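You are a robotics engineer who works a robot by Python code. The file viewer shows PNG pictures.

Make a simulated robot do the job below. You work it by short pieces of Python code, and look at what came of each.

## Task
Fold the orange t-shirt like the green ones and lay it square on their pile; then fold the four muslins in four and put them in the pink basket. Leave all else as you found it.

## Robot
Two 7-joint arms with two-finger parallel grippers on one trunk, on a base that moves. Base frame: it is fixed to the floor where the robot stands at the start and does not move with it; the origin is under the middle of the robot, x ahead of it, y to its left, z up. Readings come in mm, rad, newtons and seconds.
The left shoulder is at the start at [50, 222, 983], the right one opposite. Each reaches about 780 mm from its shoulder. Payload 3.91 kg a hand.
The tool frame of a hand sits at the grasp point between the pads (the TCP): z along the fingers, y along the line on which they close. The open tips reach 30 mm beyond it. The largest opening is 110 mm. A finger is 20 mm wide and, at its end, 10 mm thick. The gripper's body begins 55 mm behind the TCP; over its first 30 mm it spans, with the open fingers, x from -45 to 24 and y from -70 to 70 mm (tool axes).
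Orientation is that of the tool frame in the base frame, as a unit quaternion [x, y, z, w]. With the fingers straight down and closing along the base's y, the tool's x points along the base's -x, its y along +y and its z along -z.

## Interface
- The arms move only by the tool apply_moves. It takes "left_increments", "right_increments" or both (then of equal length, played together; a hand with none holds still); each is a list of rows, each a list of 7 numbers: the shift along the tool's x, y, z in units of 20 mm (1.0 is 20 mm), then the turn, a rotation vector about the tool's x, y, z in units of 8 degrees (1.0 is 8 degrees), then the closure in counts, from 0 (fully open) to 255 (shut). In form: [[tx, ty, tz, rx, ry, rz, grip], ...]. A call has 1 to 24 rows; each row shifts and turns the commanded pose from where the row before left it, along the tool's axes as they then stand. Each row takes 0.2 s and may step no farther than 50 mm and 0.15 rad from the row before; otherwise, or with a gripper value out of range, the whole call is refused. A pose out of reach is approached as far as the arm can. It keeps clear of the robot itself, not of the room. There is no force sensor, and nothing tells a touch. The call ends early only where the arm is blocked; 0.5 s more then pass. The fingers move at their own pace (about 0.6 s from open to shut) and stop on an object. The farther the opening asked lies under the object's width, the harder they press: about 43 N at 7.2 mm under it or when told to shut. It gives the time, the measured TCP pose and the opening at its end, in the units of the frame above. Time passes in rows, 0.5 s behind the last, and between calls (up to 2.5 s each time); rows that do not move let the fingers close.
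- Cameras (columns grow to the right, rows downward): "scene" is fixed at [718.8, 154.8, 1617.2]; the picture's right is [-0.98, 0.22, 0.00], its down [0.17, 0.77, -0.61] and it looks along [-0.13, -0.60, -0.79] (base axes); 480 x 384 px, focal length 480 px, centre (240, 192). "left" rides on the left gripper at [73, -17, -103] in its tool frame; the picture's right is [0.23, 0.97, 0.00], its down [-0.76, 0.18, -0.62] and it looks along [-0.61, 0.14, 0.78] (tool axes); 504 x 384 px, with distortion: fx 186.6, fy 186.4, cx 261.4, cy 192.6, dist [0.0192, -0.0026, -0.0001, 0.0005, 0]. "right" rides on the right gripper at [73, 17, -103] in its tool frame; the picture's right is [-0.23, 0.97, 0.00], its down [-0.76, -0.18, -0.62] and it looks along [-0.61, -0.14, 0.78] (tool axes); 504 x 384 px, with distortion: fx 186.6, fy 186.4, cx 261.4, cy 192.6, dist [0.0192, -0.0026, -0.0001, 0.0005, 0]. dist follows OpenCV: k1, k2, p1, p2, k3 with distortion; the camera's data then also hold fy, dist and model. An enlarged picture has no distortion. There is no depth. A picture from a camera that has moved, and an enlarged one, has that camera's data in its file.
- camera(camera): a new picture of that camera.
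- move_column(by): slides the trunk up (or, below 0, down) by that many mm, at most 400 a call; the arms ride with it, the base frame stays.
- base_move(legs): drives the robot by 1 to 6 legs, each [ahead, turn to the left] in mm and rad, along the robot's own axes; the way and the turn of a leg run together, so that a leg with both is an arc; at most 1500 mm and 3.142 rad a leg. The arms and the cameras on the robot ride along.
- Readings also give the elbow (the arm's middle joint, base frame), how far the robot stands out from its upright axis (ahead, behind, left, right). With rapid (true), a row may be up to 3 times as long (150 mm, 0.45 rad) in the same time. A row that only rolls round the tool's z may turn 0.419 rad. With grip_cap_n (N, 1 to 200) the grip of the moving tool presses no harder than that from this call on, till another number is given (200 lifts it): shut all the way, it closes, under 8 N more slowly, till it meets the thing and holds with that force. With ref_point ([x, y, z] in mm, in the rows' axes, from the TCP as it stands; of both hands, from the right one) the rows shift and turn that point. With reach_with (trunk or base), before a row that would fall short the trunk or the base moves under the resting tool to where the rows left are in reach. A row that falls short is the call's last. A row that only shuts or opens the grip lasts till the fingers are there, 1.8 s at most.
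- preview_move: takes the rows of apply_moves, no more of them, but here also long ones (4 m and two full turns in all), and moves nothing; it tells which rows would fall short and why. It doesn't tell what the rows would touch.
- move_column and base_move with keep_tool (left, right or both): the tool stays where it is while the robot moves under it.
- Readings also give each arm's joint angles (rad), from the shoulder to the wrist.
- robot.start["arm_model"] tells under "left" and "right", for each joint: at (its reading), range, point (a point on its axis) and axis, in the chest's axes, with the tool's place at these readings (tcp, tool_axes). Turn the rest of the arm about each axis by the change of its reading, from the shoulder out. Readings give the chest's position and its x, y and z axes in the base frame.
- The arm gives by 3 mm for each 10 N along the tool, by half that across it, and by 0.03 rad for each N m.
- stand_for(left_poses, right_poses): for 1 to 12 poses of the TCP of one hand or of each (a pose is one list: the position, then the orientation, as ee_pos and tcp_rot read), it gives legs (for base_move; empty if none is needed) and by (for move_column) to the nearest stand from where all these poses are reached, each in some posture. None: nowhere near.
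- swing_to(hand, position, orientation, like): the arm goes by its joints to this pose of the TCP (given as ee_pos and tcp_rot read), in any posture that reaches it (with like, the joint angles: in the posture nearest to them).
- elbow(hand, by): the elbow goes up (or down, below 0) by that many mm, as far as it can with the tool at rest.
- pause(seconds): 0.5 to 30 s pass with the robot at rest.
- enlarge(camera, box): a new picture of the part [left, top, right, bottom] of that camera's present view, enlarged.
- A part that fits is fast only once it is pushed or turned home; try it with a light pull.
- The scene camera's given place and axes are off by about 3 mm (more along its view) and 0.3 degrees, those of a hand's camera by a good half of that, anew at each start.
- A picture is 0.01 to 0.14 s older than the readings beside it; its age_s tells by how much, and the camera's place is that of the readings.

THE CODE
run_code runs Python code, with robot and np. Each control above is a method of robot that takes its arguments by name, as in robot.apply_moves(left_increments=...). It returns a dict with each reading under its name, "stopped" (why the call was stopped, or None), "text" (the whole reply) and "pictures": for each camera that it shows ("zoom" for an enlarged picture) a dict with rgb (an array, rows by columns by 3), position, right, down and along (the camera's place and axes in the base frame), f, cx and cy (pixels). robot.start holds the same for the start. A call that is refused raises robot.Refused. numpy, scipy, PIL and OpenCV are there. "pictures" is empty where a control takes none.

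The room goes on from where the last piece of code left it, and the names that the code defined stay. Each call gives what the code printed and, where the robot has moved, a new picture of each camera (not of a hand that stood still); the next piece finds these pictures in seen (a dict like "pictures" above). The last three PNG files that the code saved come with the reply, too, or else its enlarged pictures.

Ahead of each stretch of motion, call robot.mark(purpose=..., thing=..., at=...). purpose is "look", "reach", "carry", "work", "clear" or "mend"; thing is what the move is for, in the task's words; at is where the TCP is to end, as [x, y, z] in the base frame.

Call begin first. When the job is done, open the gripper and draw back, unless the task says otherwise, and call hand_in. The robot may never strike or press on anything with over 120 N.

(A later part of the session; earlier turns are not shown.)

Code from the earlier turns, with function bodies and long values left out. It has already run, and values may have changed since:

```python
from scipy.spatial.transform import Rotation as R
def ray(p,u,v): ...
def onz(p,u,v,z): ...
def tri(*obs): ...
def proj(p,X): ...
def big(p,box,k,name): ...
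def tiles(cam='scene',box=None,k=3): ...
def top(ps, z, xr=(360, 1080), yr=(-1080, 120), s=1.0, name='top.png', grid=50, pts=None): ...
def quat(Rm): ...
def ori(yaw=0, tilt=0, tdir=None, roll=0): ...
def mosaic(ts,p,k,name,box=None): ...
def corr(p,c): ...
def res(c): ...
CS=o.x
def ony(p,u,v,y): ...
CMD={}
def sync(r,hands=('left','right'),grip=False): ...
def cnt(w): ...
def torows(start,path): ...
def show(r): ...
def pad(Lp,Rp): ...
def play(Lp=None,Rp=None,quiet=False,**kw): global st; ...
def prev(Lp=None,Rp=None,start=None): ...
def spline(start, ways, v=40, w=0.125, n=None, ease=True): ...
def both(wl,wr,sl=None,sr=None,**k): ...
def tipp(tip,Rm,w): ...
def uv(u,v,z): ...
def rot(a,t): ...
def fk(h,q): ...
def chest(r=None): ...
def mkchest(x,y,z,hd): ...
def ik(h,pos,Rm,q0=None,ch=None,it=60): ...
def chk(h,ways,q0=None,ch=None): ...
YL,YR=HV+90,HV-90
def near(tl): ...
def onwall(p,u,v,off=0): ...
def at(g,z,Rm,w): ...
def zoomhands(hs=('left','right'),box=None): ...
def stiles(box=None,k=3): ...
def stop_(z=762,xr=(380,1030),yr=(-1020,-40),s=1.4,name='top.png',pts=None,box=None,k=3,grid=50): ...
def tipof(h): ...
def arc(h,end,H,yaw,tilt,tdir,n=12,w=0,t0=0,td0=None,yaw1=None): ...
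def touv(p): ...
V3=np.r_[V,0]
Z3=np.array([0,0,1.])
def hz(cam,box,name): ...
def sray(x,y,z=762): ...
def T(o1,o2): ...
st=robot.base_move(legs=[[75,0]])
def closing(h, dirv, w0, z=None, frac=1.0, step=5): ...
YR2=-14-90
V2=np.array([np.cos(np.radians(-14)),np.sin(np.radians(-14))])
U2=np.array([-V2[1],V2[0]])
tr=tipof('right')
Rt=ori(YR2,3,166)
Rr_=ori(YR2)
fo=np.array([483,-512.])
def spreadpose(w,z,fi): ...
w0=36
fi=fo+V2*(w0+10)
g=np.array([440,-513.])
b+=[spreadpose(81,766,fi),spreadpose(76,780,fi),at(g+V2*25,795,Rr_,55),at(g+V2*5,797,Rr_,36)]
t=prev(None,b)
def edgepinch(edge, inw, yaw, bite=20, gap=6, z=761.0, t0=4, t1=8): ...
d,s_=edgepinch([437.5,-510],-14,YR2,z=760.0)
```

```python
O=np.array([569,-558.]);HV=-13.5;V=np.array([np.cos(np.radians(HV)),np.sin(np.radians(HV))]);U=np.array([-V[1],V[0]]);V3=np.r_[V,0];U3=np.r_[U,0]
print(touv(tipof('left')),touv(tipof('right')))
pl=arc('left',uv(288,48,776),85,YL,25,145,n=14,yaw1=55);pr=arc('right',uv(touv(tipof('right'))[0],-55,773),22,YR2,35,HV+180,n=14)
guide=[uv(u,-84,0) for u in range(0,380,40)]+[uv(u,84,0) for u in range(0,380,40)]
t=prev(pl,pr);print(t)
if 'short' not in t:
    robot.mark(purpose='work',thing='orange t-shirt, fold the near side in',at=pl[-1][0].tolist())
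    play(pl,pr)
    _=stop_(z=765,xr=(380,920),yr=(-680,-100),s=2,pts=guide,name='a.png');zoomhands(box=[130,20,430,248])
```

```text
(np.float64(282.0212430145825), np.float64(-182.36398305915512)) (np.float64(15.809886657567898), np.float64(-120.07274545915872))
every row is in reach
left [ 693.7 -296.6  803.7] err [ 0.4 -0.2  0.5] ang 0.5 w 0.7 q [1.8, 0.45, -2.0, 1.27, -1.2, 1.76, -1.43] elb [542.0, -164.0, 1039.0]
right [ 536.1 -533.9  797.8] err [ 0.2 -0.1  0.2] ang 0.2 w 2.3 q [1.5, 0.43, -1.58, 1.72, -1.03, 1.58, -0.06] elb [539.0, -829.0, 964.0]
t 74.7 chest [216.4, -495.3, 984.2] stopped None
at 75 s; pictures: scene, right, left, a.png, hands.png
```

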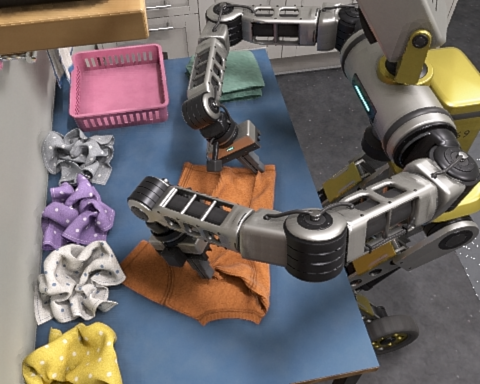

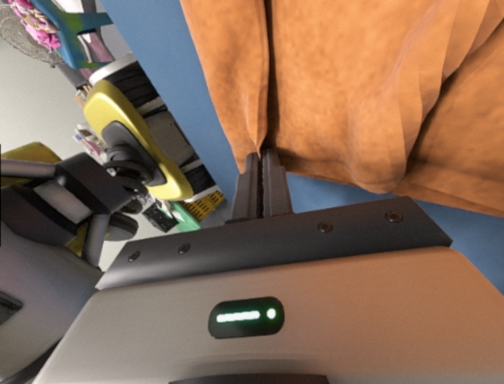

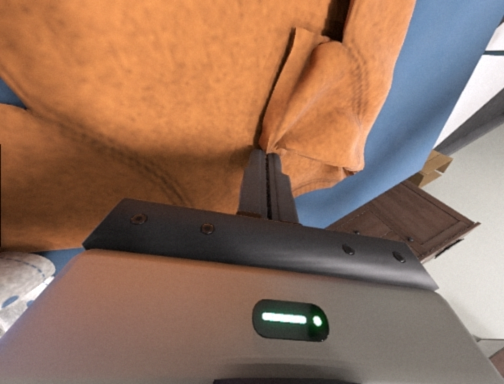

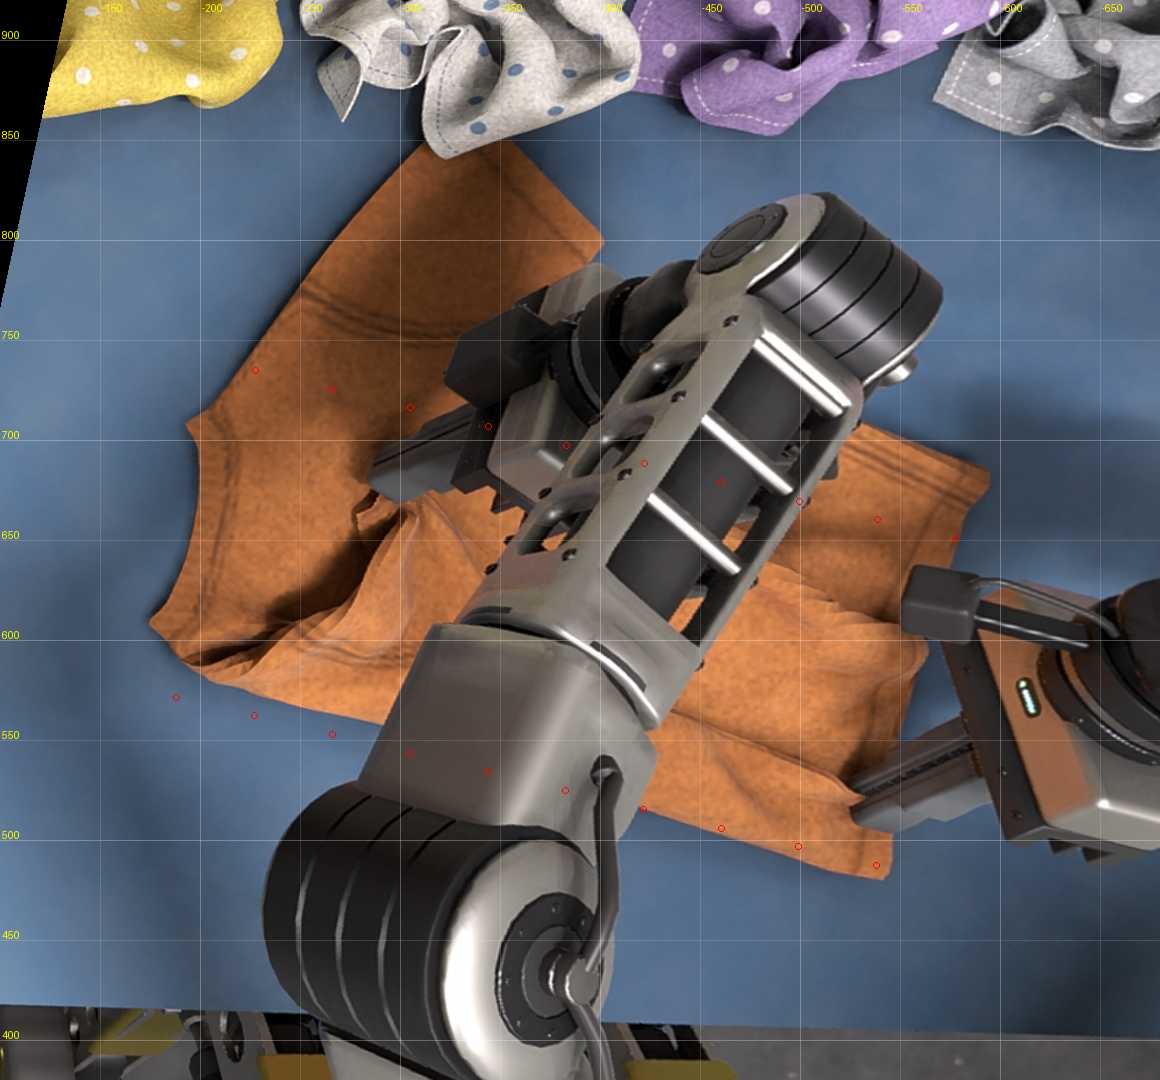

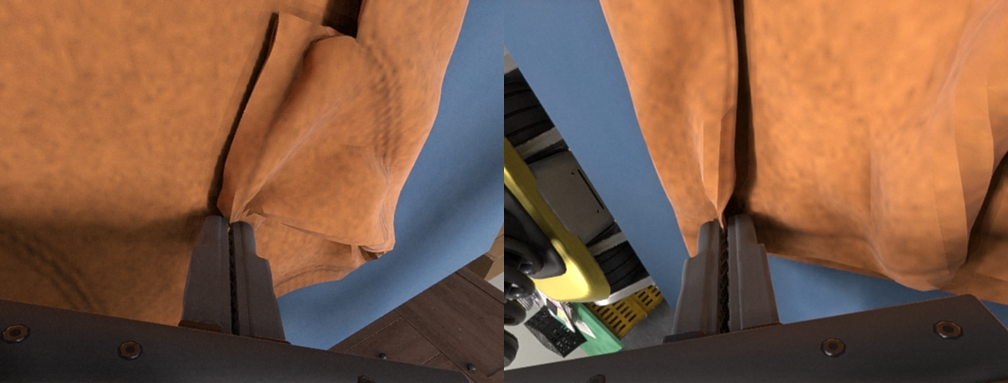

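```python
tl,tr=tipof('left'),tipof('right');Rl,Rr_=CMD['left'][1],CMD['right'][1]
a,b=both([tipp(tl-V3*22+U3*4-Z3*2,Rl,0)],[tipp(tr+V3*7-Z3*1,Rr_,0)],v=9)
play(a,b)
_=stop_(z=765,xr=(450,800),yr=(-620,-140),s=2.4,pts=guide,name='a.png',box=[140,140,300,340],k=4)
_=top(tiles('left',box=[200,0,504,220],k=3),767,xr=(480,780),yr=(-460,-140),s=2.6,name='b.png',pts=guide)
```

```text
left [ 673.7 -287.3  801.7] err [0.9 0.1 0.5] ang 0.5 w 0.7 q [1.84, 0.52, -2.03, 1.4, -1.19, 1.73, -1.38] elb [532.0, -146.0, 1046.0]
right [ 542.7 -535.4  796.8] err [-0.   0.   0.2] ang 0.3 w 2.3 q [1.5, 0.43, -1.58, 1.7, -1.04, 1.59, -0.08] elb [540.0, -828.0, 964.0]
t 76.0 chest [216.3, -495.3, 984.3] stopped None
at 76 s; pictures: scene, right, left, a.png, b.png
```

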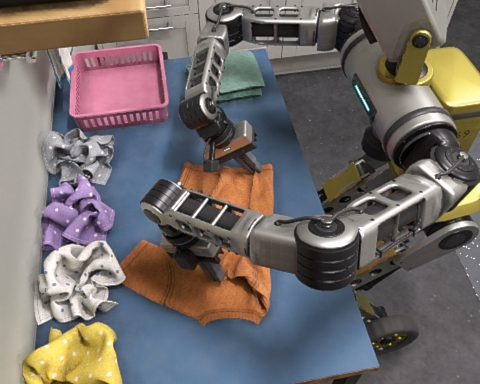

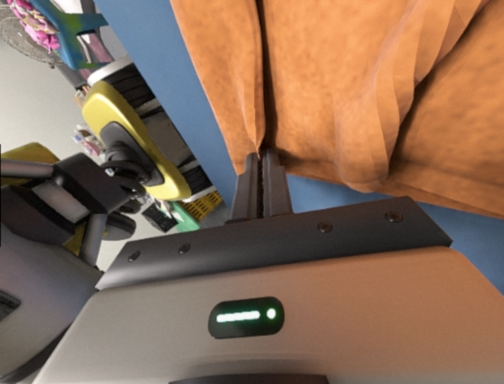

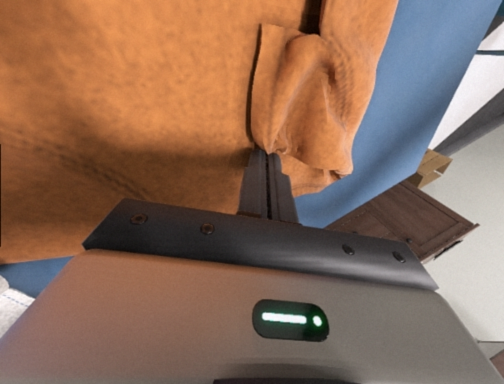

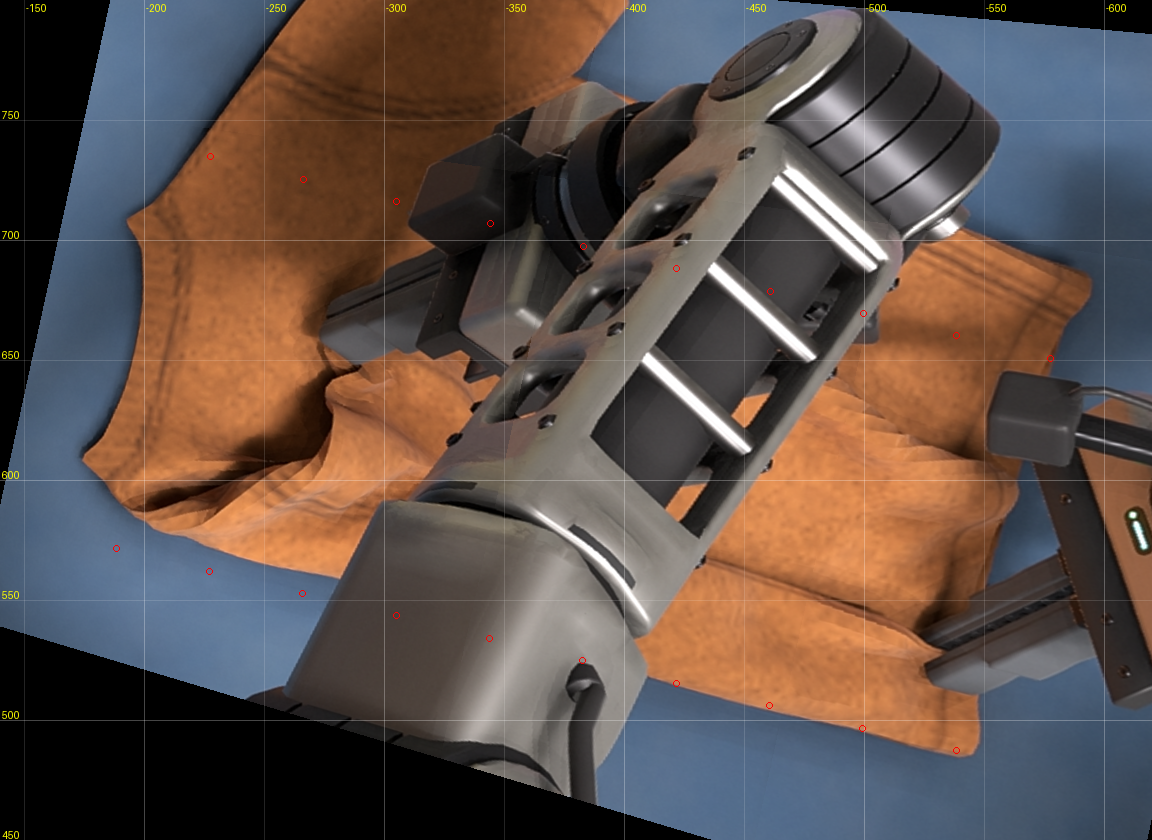

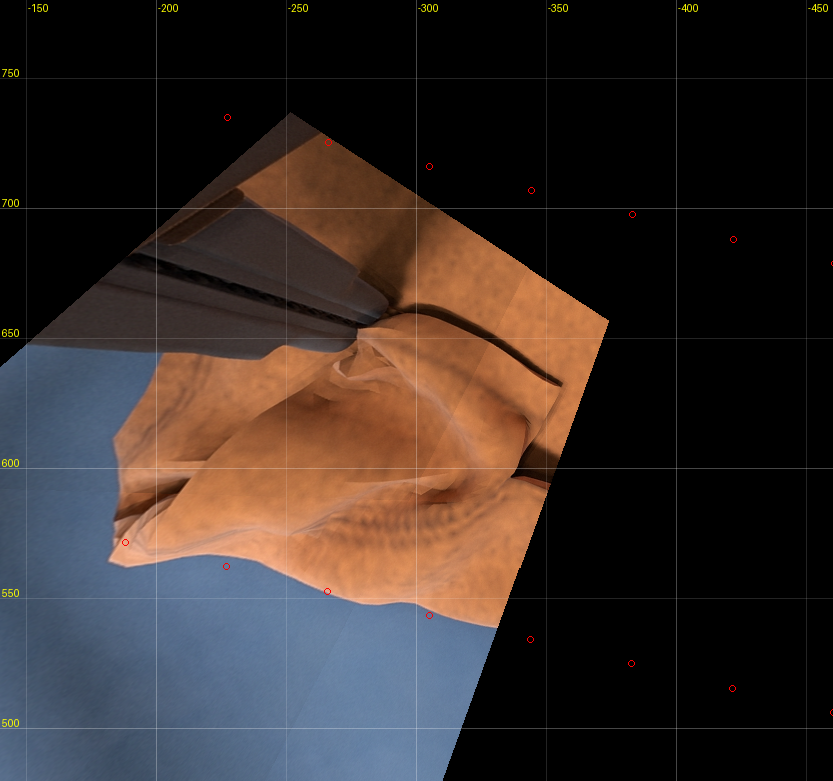

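```python
tl,tr=tipof('left'),tipof('right');Rl,Rr_=CMD['left'][1],CMD['right'][1]
tl=tl+V3*18+U3*3-Z3*2
pl=[tipp(tl-V3*10,Rl,0),tipp(tl,Rl,0),tipp(tl+V3*2+Z3*1,Rl,8),tipp(tl+V3*6+Z3*5,Rl,15),tipp(tl+V3*12+Z3*14,Rl,20)]
pr=[tipp(tr,Rr_,0),tipp(tr-Z3*1,Rr_,0),tipp(tr+V3*3+Z3*1,Rr_,8),tipp(tr+V3*8+Z3*5,Rr_,15),tipp(tr+V3*16+Z3*14,Rr_,20)]
a,b=both([tipp(tl+V3*30+Z3*55,ori(50,12,145),26),at([790,-345],850,ori(45),30)],[tipp(tr+V3*40+Z3*45,ori(YR2,20,HV+180),26),tipp(uv(22,60,830),ori(YR2),50)],pl[-1],pr[-1])
pl+=a;pr+=b
t=prev(pl,pr);print(t)
if 'short' not in t:
    robot.mark(purpose='reach',thing='orange t-shirt, far sleeve and hem corner',at=pl[-1][0].tolist())
    play(pl,pr)
    _=stop_(z=765,xr=(450,900),yr=(-620,-140),s=2.2,pts=guide,name='a.png',box=[100,140,300,340],k=4)
    _=top(tiles('left',box=[100,0,504,220],k=3),763,xr=(520,920),yr=(-500,-140),s=2.4,name='b.png',pts=guide)
    _=top(tiles('right',box=[60,0,504,220],k=3),763,xr=(450,800),yr=(-640,-380),s=2.6,name='c.png',pts=guide)
```

```text
every row is in reach
left [ 791.1 -345.6  880.2] err [ 1.1 -0.6  0.2] ang 0.1 w 30.4 q [1.86, 0.36, -1.84, 1.0, -1.25, 1.58, -1.74] elb [546.0, -192.0, 1061.0]
right [ 632.6 -550.9  860.2] err [ 0.1 -0.3  0.2] ang 0.3 w 49.6 q [1.78, 0.41, -1.6, 1.73, -1.38, 1.59, -0.02] elb [536.0, -823.0, 1041.0]
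t 78.9 chest [216.4, -495.4, 984.7] stopped None
at 79 s; pictures: scene, right, left, a.png, b.png, c.png
```

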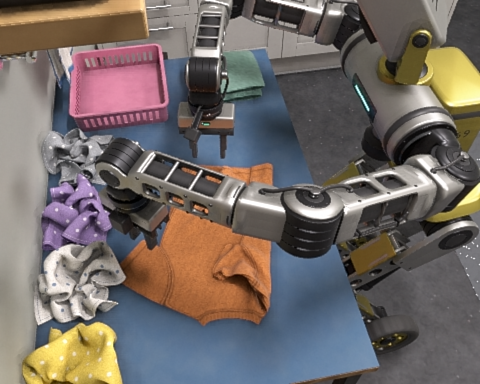

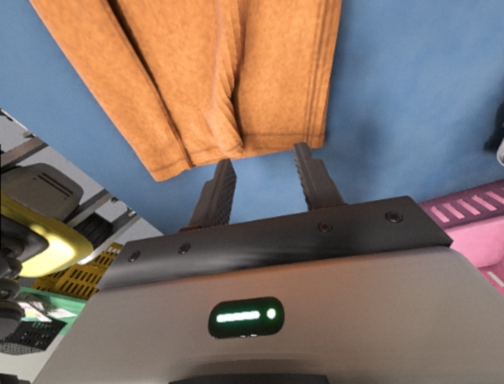

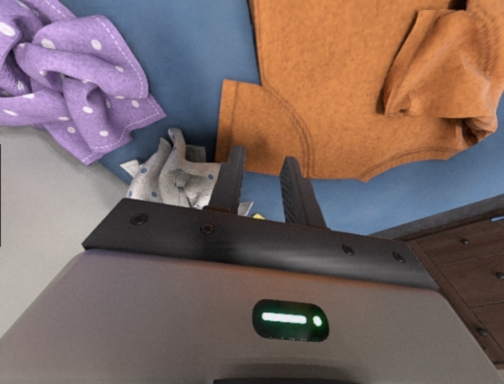

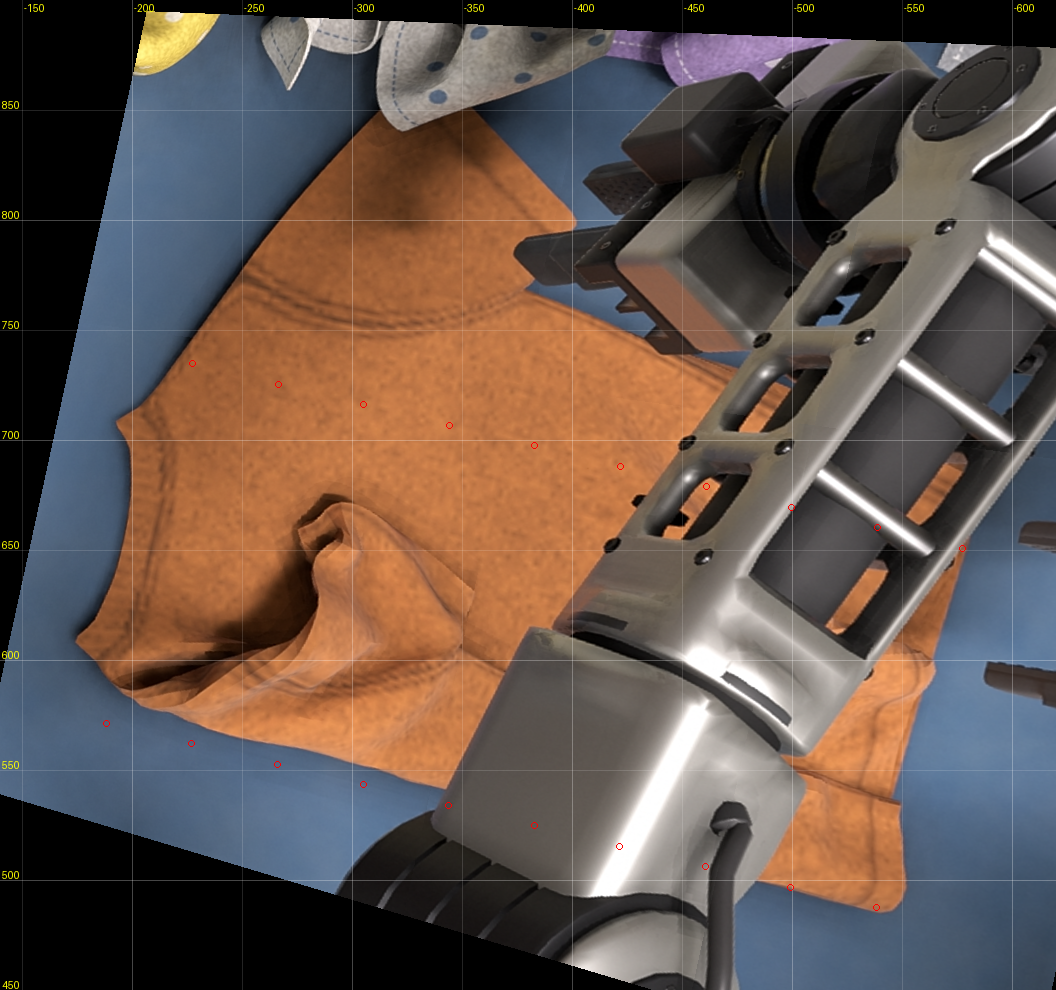

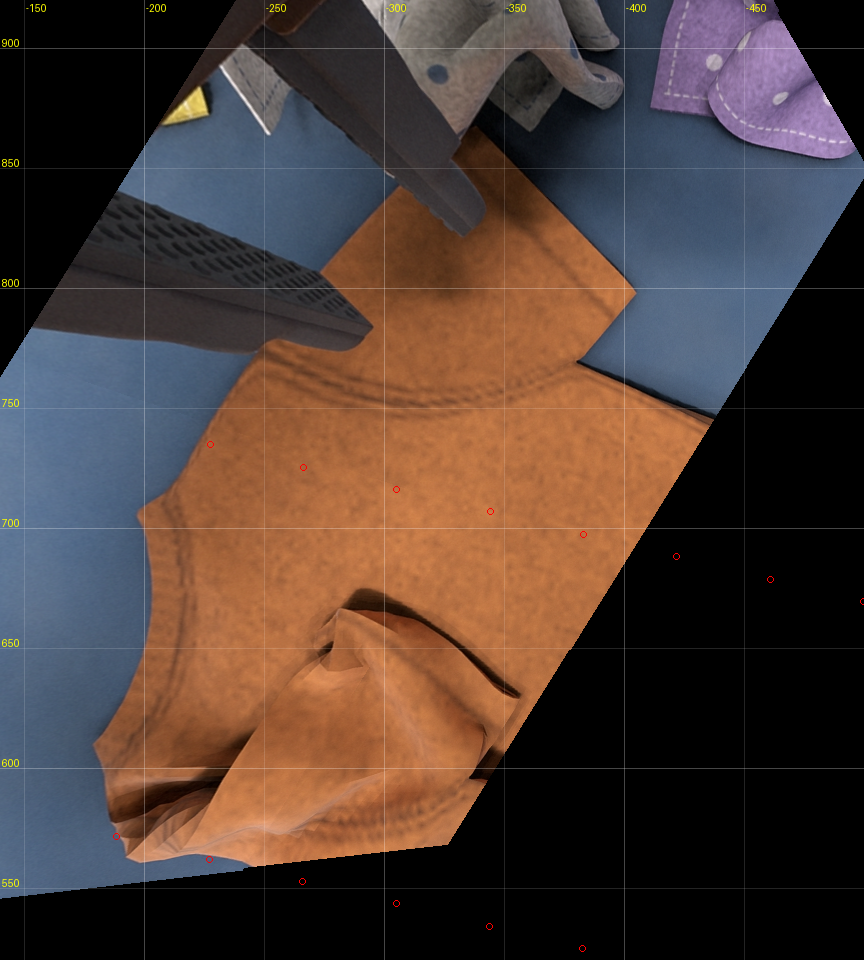

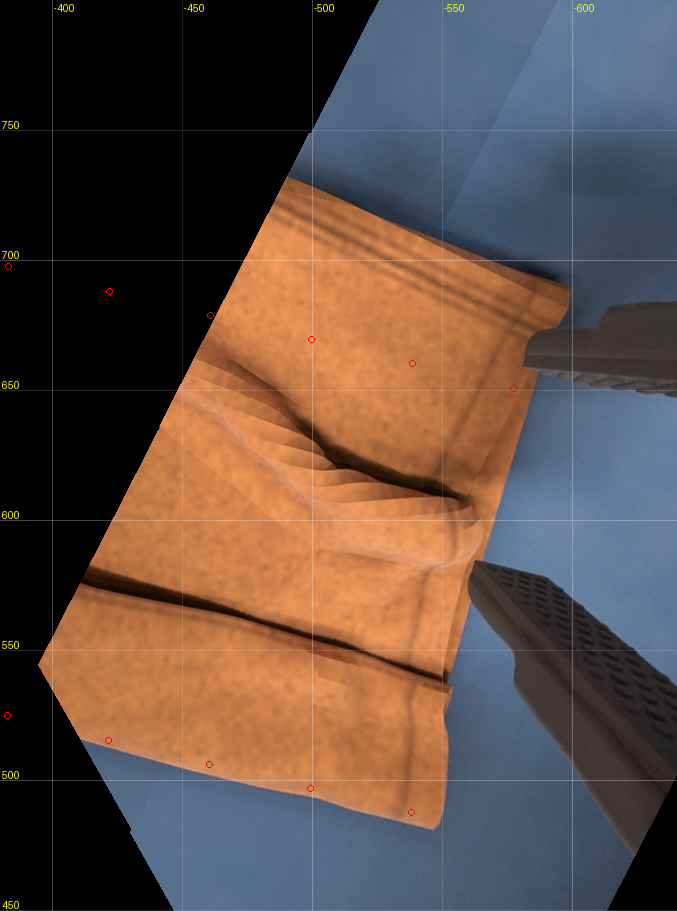

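```python
Rr_=ori(YR2)
fi=np.array([567,-533.])
def spreadpose(w,z): return at(fi+V2*(w/2+5),z,Rr_,w)
b=[spreadpose(62,z) for z in (815,795,777,767,762.5,761.3)]+[spreadpose(w,761.3) for w in (68,74,80,86,92,96)]
b+=[spreadpose(96,766),spreadpose(90,780),at(fi+V2*80,797,Rr_,65),at(fi+V2*115,802,ori(YR2-3),40),at(fi+V2*130,802,ori(YR2-5),30)]
cb=np.array([798,-404.]);ca=np.array([867,-336.]);cd=(ca-cb)/np.linalg.norm(ca-cb);print(np.degrees(np.arctan2(cd[1],cd[0])))
d,s_=edgepinch(cb+cd*53,135,45,z=760.0,t0=4,t1=6)
a=spline(CMD['left'],[(d[0][0]+Z3*35,d[0][1],26),d[0]],v=22)+d[1:]+s_
t=prev(a,b);print(len(a),len(b),t)
if 'short' not in t:
    robot.mark(purpose='work',thing='orange t-shirt, far cuff and hem',at=a[-1][0].tolist())
    play(a,b);zoomhands(('left',))
    _=top(tiles('right',box=[60,0,504,220],k=3),763,xr=(450,800),yr=(-640,-380),s=2.6,name='c.png',pts=guide)
```

```text
44.581790058502904
16 17 every row is in reach
left [ 825.6 -356.   792. ] err [ 1.1 -0.5  2.2] ang 0.2 w 2.8 q [1.64, 0.09, -1.88, 0.5, -1.31, 1.58, -1.94] elb [568.0, -272.0, 998.0]
right [ 693.9 -565.3  832.6] err [ 0.8 -0.9  0.6] ang 0.2 w 30.5 q [1.72, 0.37, -1.65, 1.48, -1.43, 1.55, -0.15] elb [543.0, -812.0, 1024.0]
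t 82.9 chest [216.2, -495.4, 983.4] stopped None
at 83 s; pictures: scene, right, left, hands.png, c.png
```

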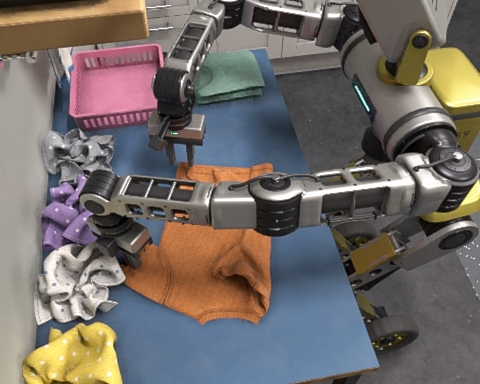

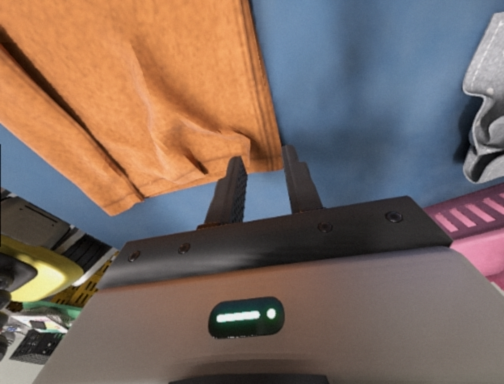

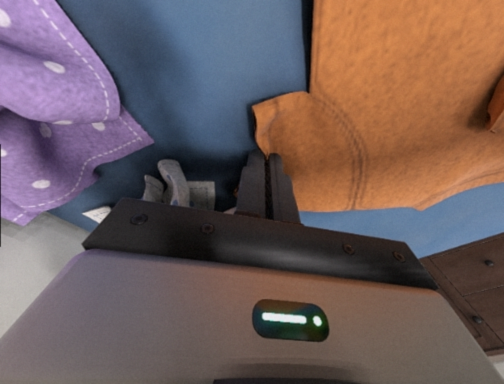

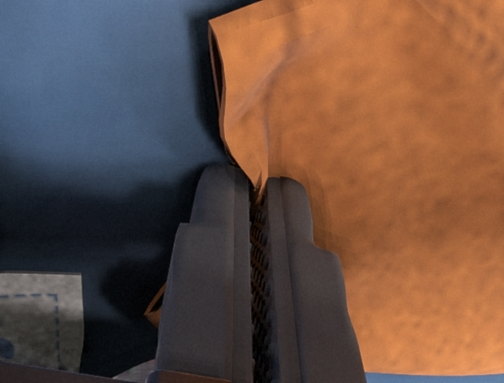

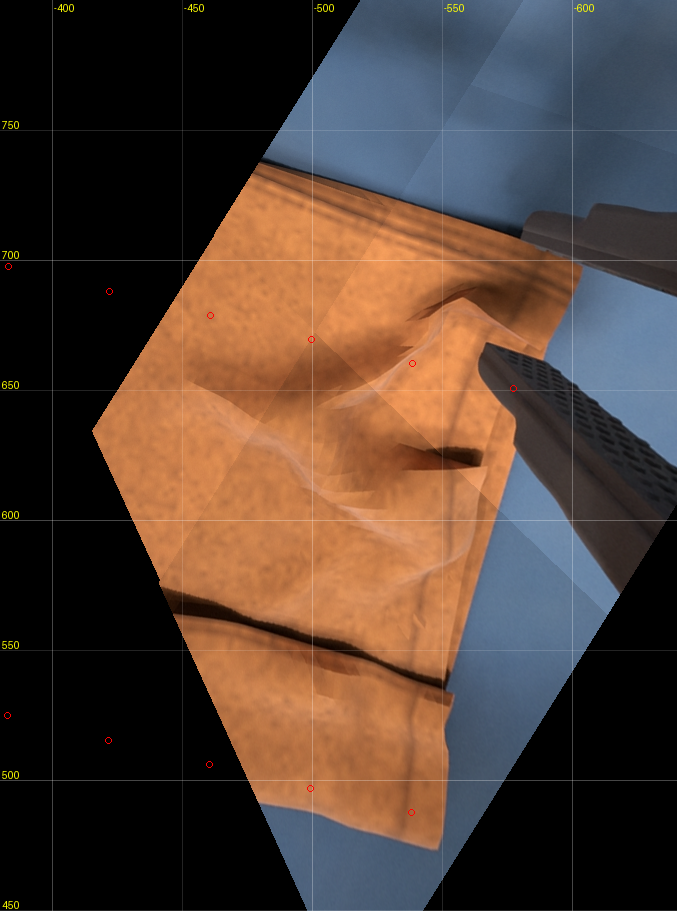

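```python
YR3=-107
d,s_=edgepinch([701.5,-586],163,YR3,z=760.0,bite=20,gap=7)
play(None,d+s_);zoomhands(('right',))
print(touv(tipof('left')),touv(tipof('right')))
```

```text
left [ 825.4 -355.8  792. ] err [ 0.9 -0.3  2.2] ang 0.1 w 2.6 q [1.64, 0.08, -1.88, 0.49, -1.31, 1.58, -1.95] elb [568.0, -273.1, 998.0]
right [ 688.7 -582.4  791.7] err [ 1.5 -0.8  2. ] ang 0.5 w 2.8 q [1.62, 0.41, -1.66, 1.44, -1.39, 1.54, -0.26] elb [542.0, -823.0, 996.0]
t 85.4 chest [216.0, -495.3, 983.4] stopped None
(np.float64(258.11802461118845), np.float64(198.54349356427014)) (np.float64(4.865075190934718), np.float64(116.41092347064203))
at 85 s; pictures: scene, right, hands.png
```

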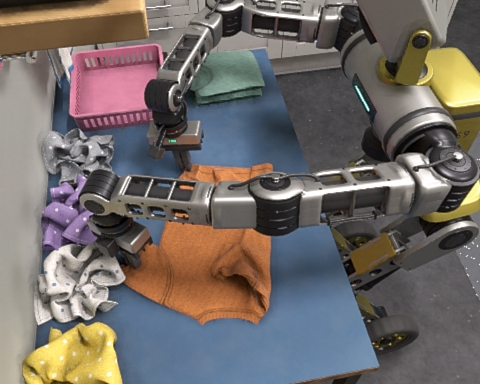

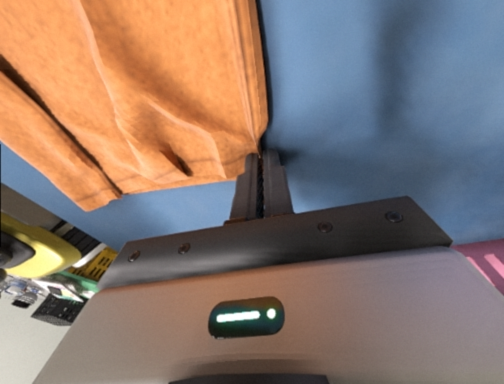

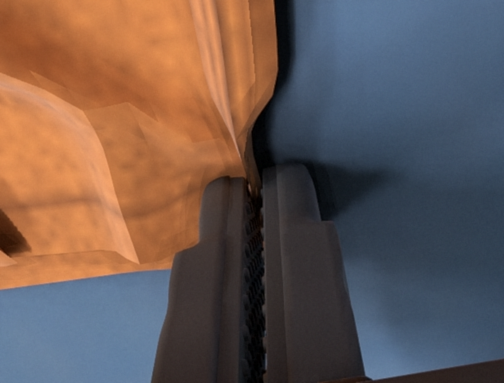

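```python
pl=arc('left',uv(258,-8,782),80,45,35,15,n=14,yaw1=105);pr=arc('right',uv(6,46,774),22,YR3,35,HV,n=14,yaw1=HV-90)
t=prev(pl,pr);print(t)
if 'short' not in t:
    robot.mark(purpose='work',thing='orange t-shirt, fold the far side in',at=pl[-1][0].tolist())
    play(pl,pr)
    _=stop_(z=768,xr=(450,900),yr=(-620,-140),s=2.2,pts=guide,name='a.png',box=[100,140,300,340],k=4);zoomhands(box=[100,20,400,248])
```

```text
every row is in reach
left [ 604.9 -310.6  806.4] err [ 0.1 -0.9 -0.2] ang 0.2 w 2.4 q [2.02, 0.81, -2.14, 2.44, -2.14, 1.39, 0.41] elb [473.0, -72.0, 1069.0]
right [ 598.4 -559.   798.9] err [ 0.  -0.1  0.3] ang 0.3 w 2.8 q [1.79, 0.35, -1.87, 2.22, -2.07, 1.58, 0.57] elb [543.0, -805.0, 1041.0]
t 88.6 chest [216.3, -495.3, 984.1] stopped None
at 89 s; pictures: scene, right, left, a.png, hands.png
```

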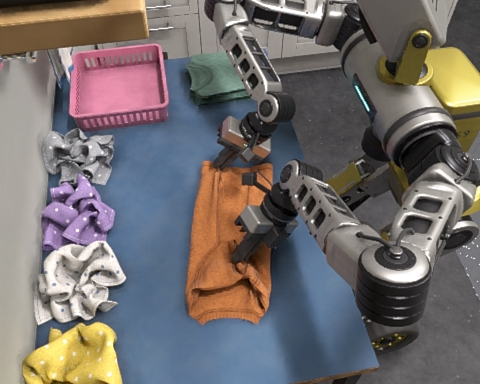

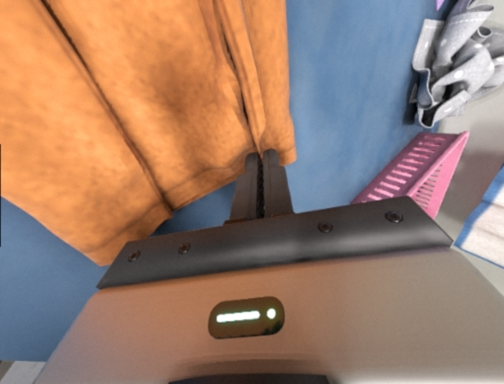

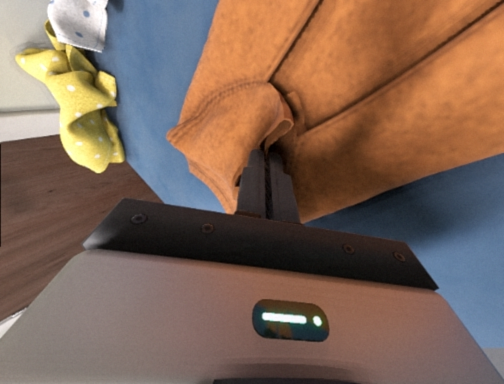

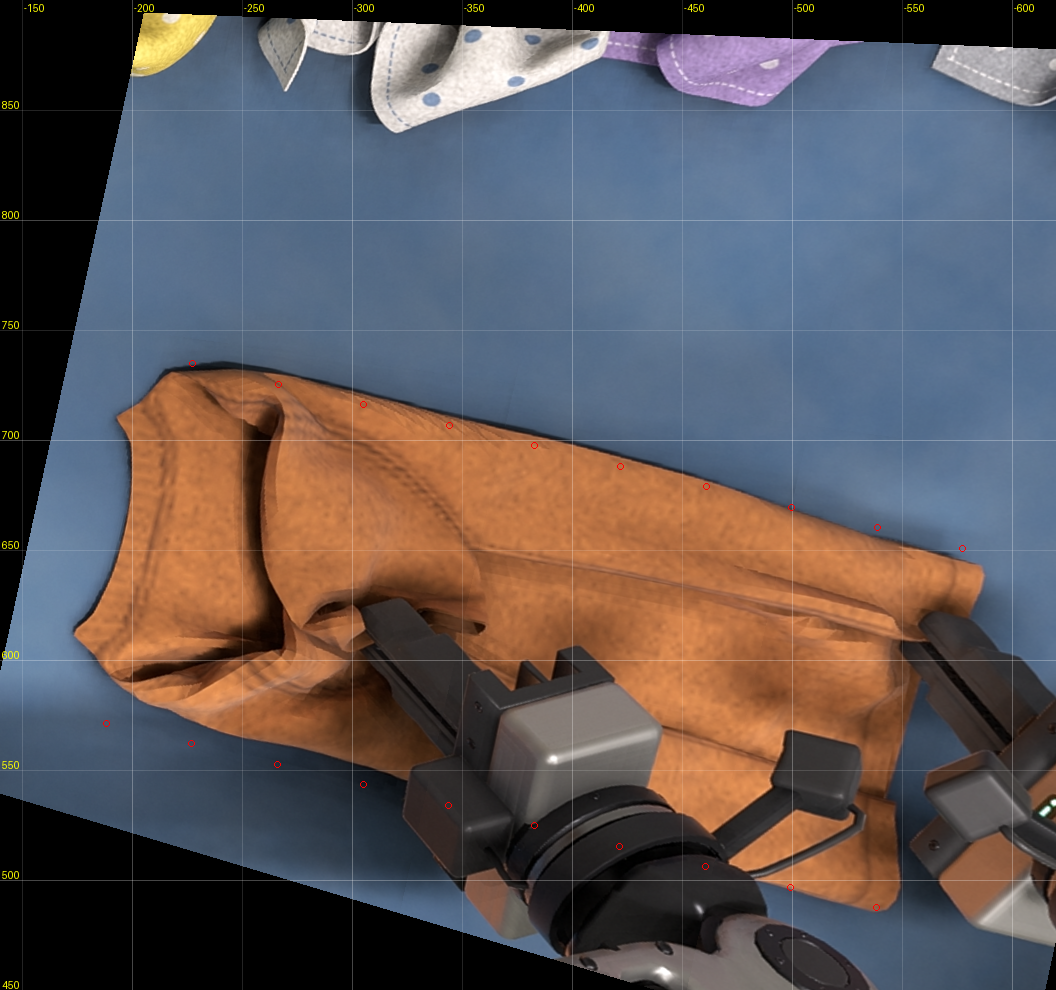

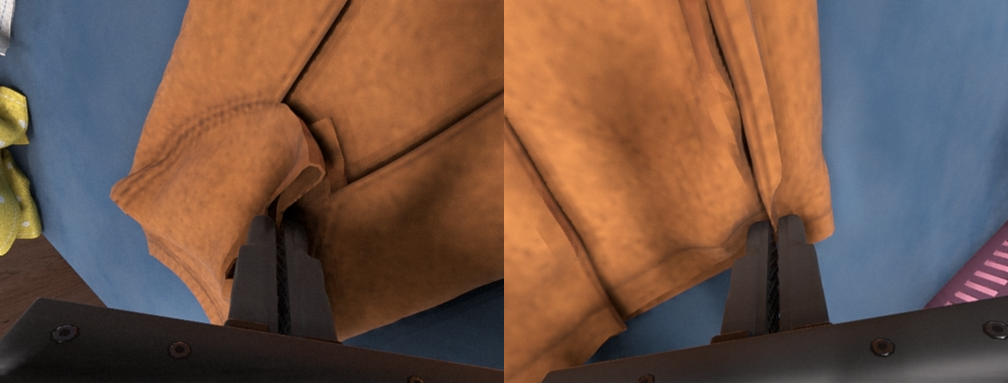

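```python
L6=seen['left']
print(T(sray(714,-268,768),(L6,167,134)))
tl,tr=tipof('left'),tipof('right');Rl,Rr_=CMD['left'][1],CMD['right'][1]
Rl2=ori(105,28,15)
pl=[tipp(tl-V3*3+U3*6,ori(105,32,15),0),tipp(tl-V3*6+U3*12-Z3*1,Rl2,0)];tl=tl-V3*6+U3*12
pl+=[tipp(tl-V3*3+Z3*2,Rl2,9),tipp(tl-V3*8+Z3*7,Rl2,16),tipp(tl-V3*14+Z3*17,ori(105,24,15),20)]
pr=[tipp(tr,Rr_,0),tipp(tr-Z3*1,Rr_,0),tipp(tr-V3*3+Z3*1,Rr_,9),tipp(tr-V3*8+Z3*5,Rr_,16),tipp(tr-V3*16+Z3*14,Rr_,20)]
a,b=both([tipp(tl-V3*22+Z3*55,ori(110,12,15),26),tipp(uv(310,0,880),ori(125),30)],[tipp(tr-V3*35+Z3*50,ori(HV-90,20,HV),26),tipp(uv(30,-30,870),ori(HV-110),30)],pl[-1],pr[-1])
pl+=a;pr+=b
t=prev(pl,pr);print(t)
if 'short' not in t:
    robot.mark(purpose='clear',thing='orange t-shirt, far side',at=pl[-1][0].tolist())
    play(pl,pr)
    zs=corr(hz('scene',[170,235,290,331],'a.png'),CS)
    za=hz('left',[130,20,400,226],'b.png');zc=hz('right',[100,0,400,228],'c.png')
```

```text
([716.4, -258.3, 791.7], [3.0, 3.0], [326.0, 73.0])
every row is in reach
left [ 642.3 -256.5  910.4] err [0.9 0.1 0.4] ang 0.3 w 29.3 q [2.18, 0.92, -1.98, 1.82, -1.19, 1.57, -0.11] elb [438.0, -52.0, 1091.0]
right [ 546.9 -522.   900.7] err [ 0.1 -0.2  0.7] ang 0.0 w 29.5 q [1.86, 0.36, -1.5, 1.95, -1.25, 1.63, 0.61] elb [534.0, -809.0, 1068.0]
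t 91.7 chest [216.3, -495.3, 984.8] stopped None
at 92 s; pictures: scene, right, left, a.png, b.png, c.png
```

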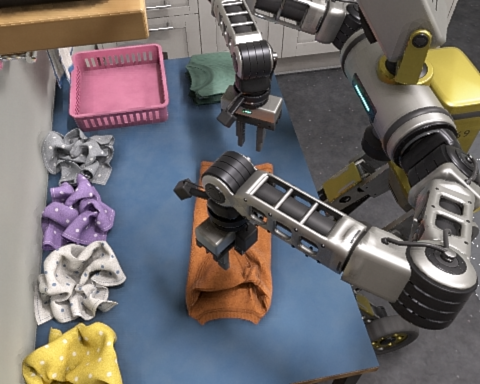

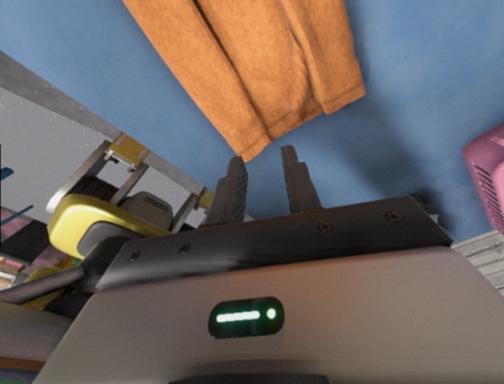

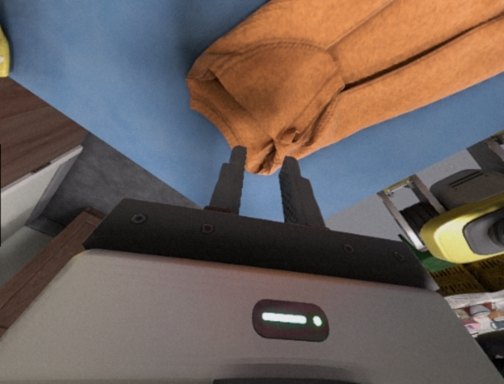

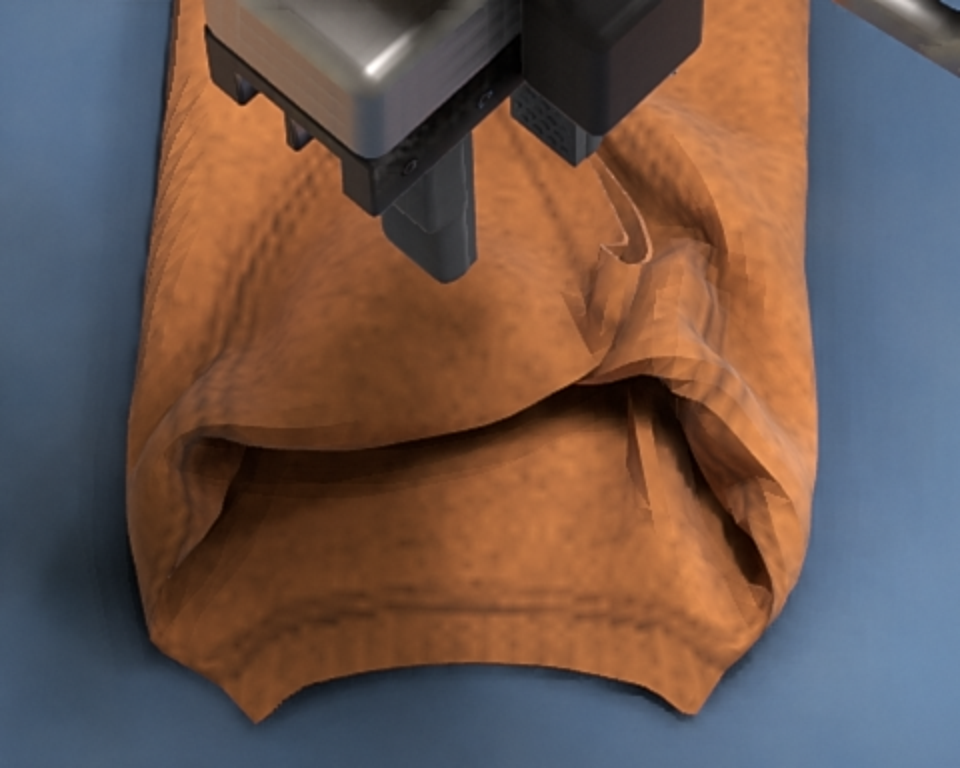

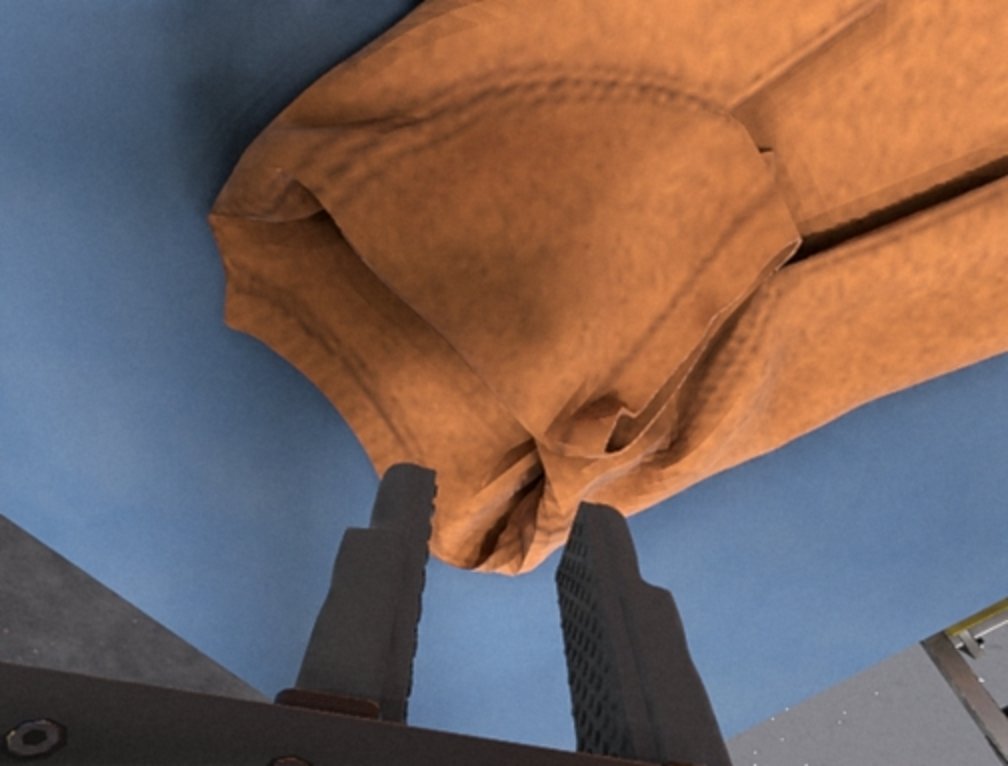

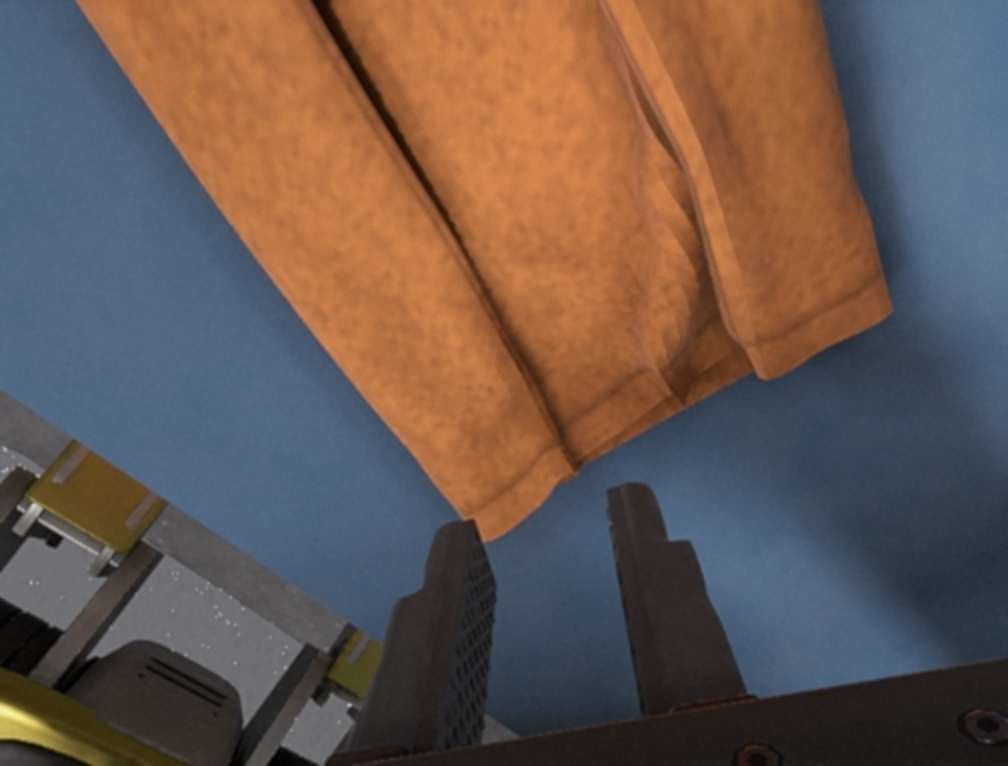

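```python
for n,q in (('near out',(487,541)),('near in',(579,471)),('far in',(766,379)),('far out',(892,314)),('base',(683,405))):
    p=onz(zc,q[0]/2,q[1]/2,765);print(n,p,np.round(touv(p)))
for n,q in (('far sh',(152,640)),('far tip',(258,723)),('near tip',(694,715)),('near sh',(765,632))):
    p=onz(zs,q[0]/2,q[1]/2,763);print(n,p,np.round(touv(p)))
def ori2(yaw,t=0,tdir=None,s=0): return ori(yaw,t,tdir)@R.from_euler('y',s,degrees=True).as_matrix()
def edgepinch(edge,inw,yaw,bite=20,gap=6,z=761.0,t0=4,t1=8,s=0,step=4.5,wend=2):
    d=np.array([np.cos(np.radians(inw)),np.sin(np.radians(inw))]);fi=np.array(edge[:2])+d*bite;w0=bite+gap
    z=z+10*abs(np.sin(np.radians(s)))
    def pose(w,zz,t,shut=False): return at(fi-d*w/2,zz,ori2(yaw,t,inw,s),0 if shut else w)
    down=[pose(w0,zz,t0) for zz in (z+24,z+12,z+5,z+1.5,z)]
    ws=list(np.arange(w0-step,wend+2,-step))
    shut=[pose(w,z,t0+(t1-t0)*(w0-w)/(w0-wend)) for w in ws]+[pose(wend,z,t1,True)]*2
    return down,shut
HU=HV+90
dl,sl_=edgepinch(uv(-7,58,0),HU,HV+180,bite=25,gap=7,z=761.3,t0=7,t1=15,s=-6,wend=4)
dr,sr_=edgepinch(uv(-7,-60,0),HU,HV-180,bite=25,gap=7,z=761.3,t0=7,t1=15,s=14,wend=4)
a,b=both([(dl[0][0]+Z3*70+U3*60+V3*20,dl[0][1],32),(dl[0][0]+Z3*25,dl[0][1],32)],[(dr[0][0]+Z3*55,dr[0][1],32),(dr[0][0]+Z3*25,dr[0][1],32)])
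print(len(a),prev(a+dl+sl_,b+dr+sr_))
q=chk('left',[dl[0],sl_[-1]],st['left_joint angles']);q=chk('right',[dr[0],sr_[-1]],st['right_joint angles'])
```

```text
near out [ 487.5 -546.   765. ] [ -7. -82.]
near in [ 536.5 -552.1  765. ] [ -2. -33.]
far in [ 607.6 -576.2  765. ] [-9. 42.]
far out [ 649.3 -589.4  765. ] [-12.  85.]
base [ 581.1 -561.7  765. ] [-1. 13.]
far sh [ 731.1 -220.1  763. ] [366.  79.]
far tip [ 710.2 -194.8  763. ] [386.  53.]
near tip [ 611.4 -175.3  763. ] [382. -48.]
near sh [ 590.4 -191.4  763. ] [361. -65.]
12 every row is in reach
  l [ 628. -574.  816.] e0 a0 [1.86, -0.12, -1.88, 1.27, -1.15, 1.5, 1.08] [ 552. -333. 1062.]
  l [ 630. -564.  791.] e0 a0 [1.78, -0.17, -1.89, 1.22, -1.27, 1.6, 1.11] [ 553. -348. 1039.]
  r [ 503. -544.  817.] e0 a0 [1.88, 0.42, -1.76, 2.39, -1.7, 1.37, 2.23] [ 529. -825. 1066.]
  r [ 506. -534.  792.] e0 a0 [1.74, 0.47, -1.78, 2.44, -1.93, 1.31, 2.29] [ 532. -840. 1027.]
at 92 s; pictures: scene
```

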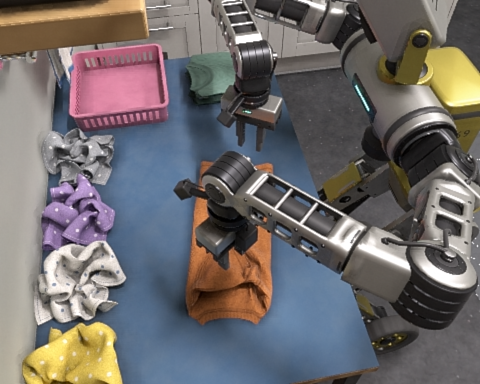

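```python
SL,SR=-12,14
dl,sl_=edgepinch(uv(-8,61,0),HU,HV+180,bite=25,gap=8,z=761.3,t0=7,t1=15,s=SL,wend=4)
dr,sr_=edgepinch(uv(-6,-60,0),HU,HV-180,bite=25,gap=8,z=761.3,t0=7,t1=15,s=SR,wend=4)
a,b=both([(dl[0][0]+Z3*80+U3*90+V3*20,ori2(HV+170,5,HU,SL),33),(dl[0][0]+Z3*25,dl[0][1],33)],[(dr[0][0]+Z3*55,dr[0][1],33),(dr[0][0]+Z3*25,dr[0][1],33)])
t=prev(a+dl+sl_,b+dr+sr_);print(len(a),t)
if 'short' not in t:
    robot.mark(purpose='reach',thing='orange t-shirt, hem corners',at=dl[-1][0].tolist())
    play(a+dl,b+dr);zoomhands()
```

```text
12 every row is in reach
left [ 634.9 -577.1  794.3] err [ 1.2 -0.4  1.8] ang 0.4 w 33.3 q [1.87, -0.22, -2.05, 1.1, -0.94, 1.47, 0.92] elb [545.0, -359.0, 1059.0]
right [ 504.  -543.4  794.2] err [ 0.6 -0.1  1.6] ang 0.1 w 32.7 q [1.85, 0.4, -1.83, 2.39, -1.78, 1.33, 2.25] elb [534.0, -821.0, 1057.0]
t 95.3 chest [216.1, -495.2, 984.2] stopped None
at 95 s; pictures: scene, right, left, hands.png
```

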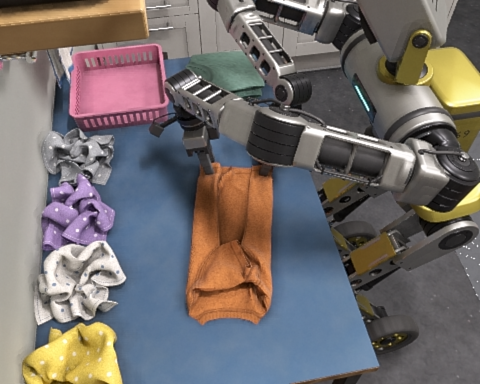

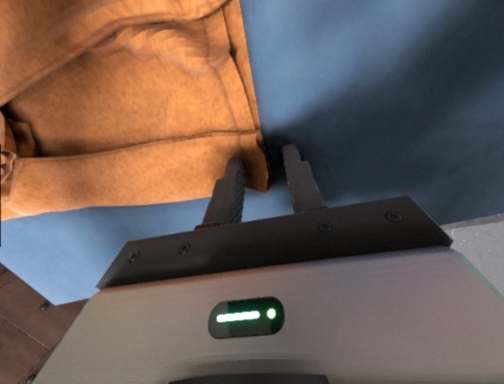

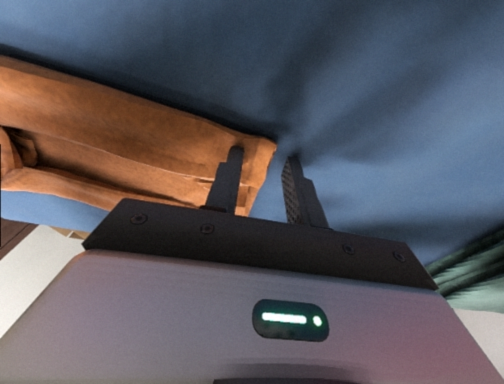

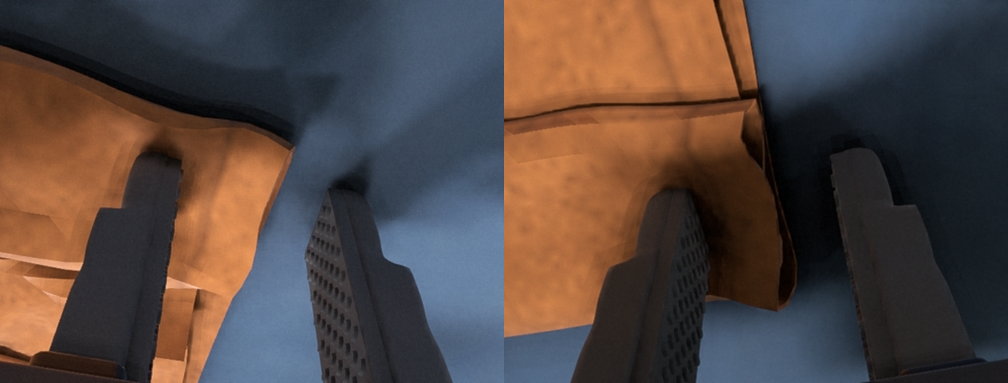

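```python
robot.mark(purpose='work',thing='orange t-shirt, pinch the hem',at=sl_[-1][0].tolist())
play(sl_,sr_);zoomhands()
```

```text
left [ 636.6 -568.1  794.3] err [ 0.5 -1.6  2.6] ang 0.5 w 2.4 q [1.87, -0.28, -2.1, 1.04, -0.96, 1.57, 0.95] elb [539.0, -378.0, 1058.0]
right [ 505.  -534.3  794.5] err [-0.8 -1.2  2.7] ang 0.4 w 3.1 q [1.81, 0.46, -1.82, 2.44, -1.91, 1.26, 2.31] elb [530.0, -837.0, 1045.0]
t 97.0 chest [215.6, -495.5, 984.0] stopped None
at 97 s; pictures: scene, right, left, hands.png
```

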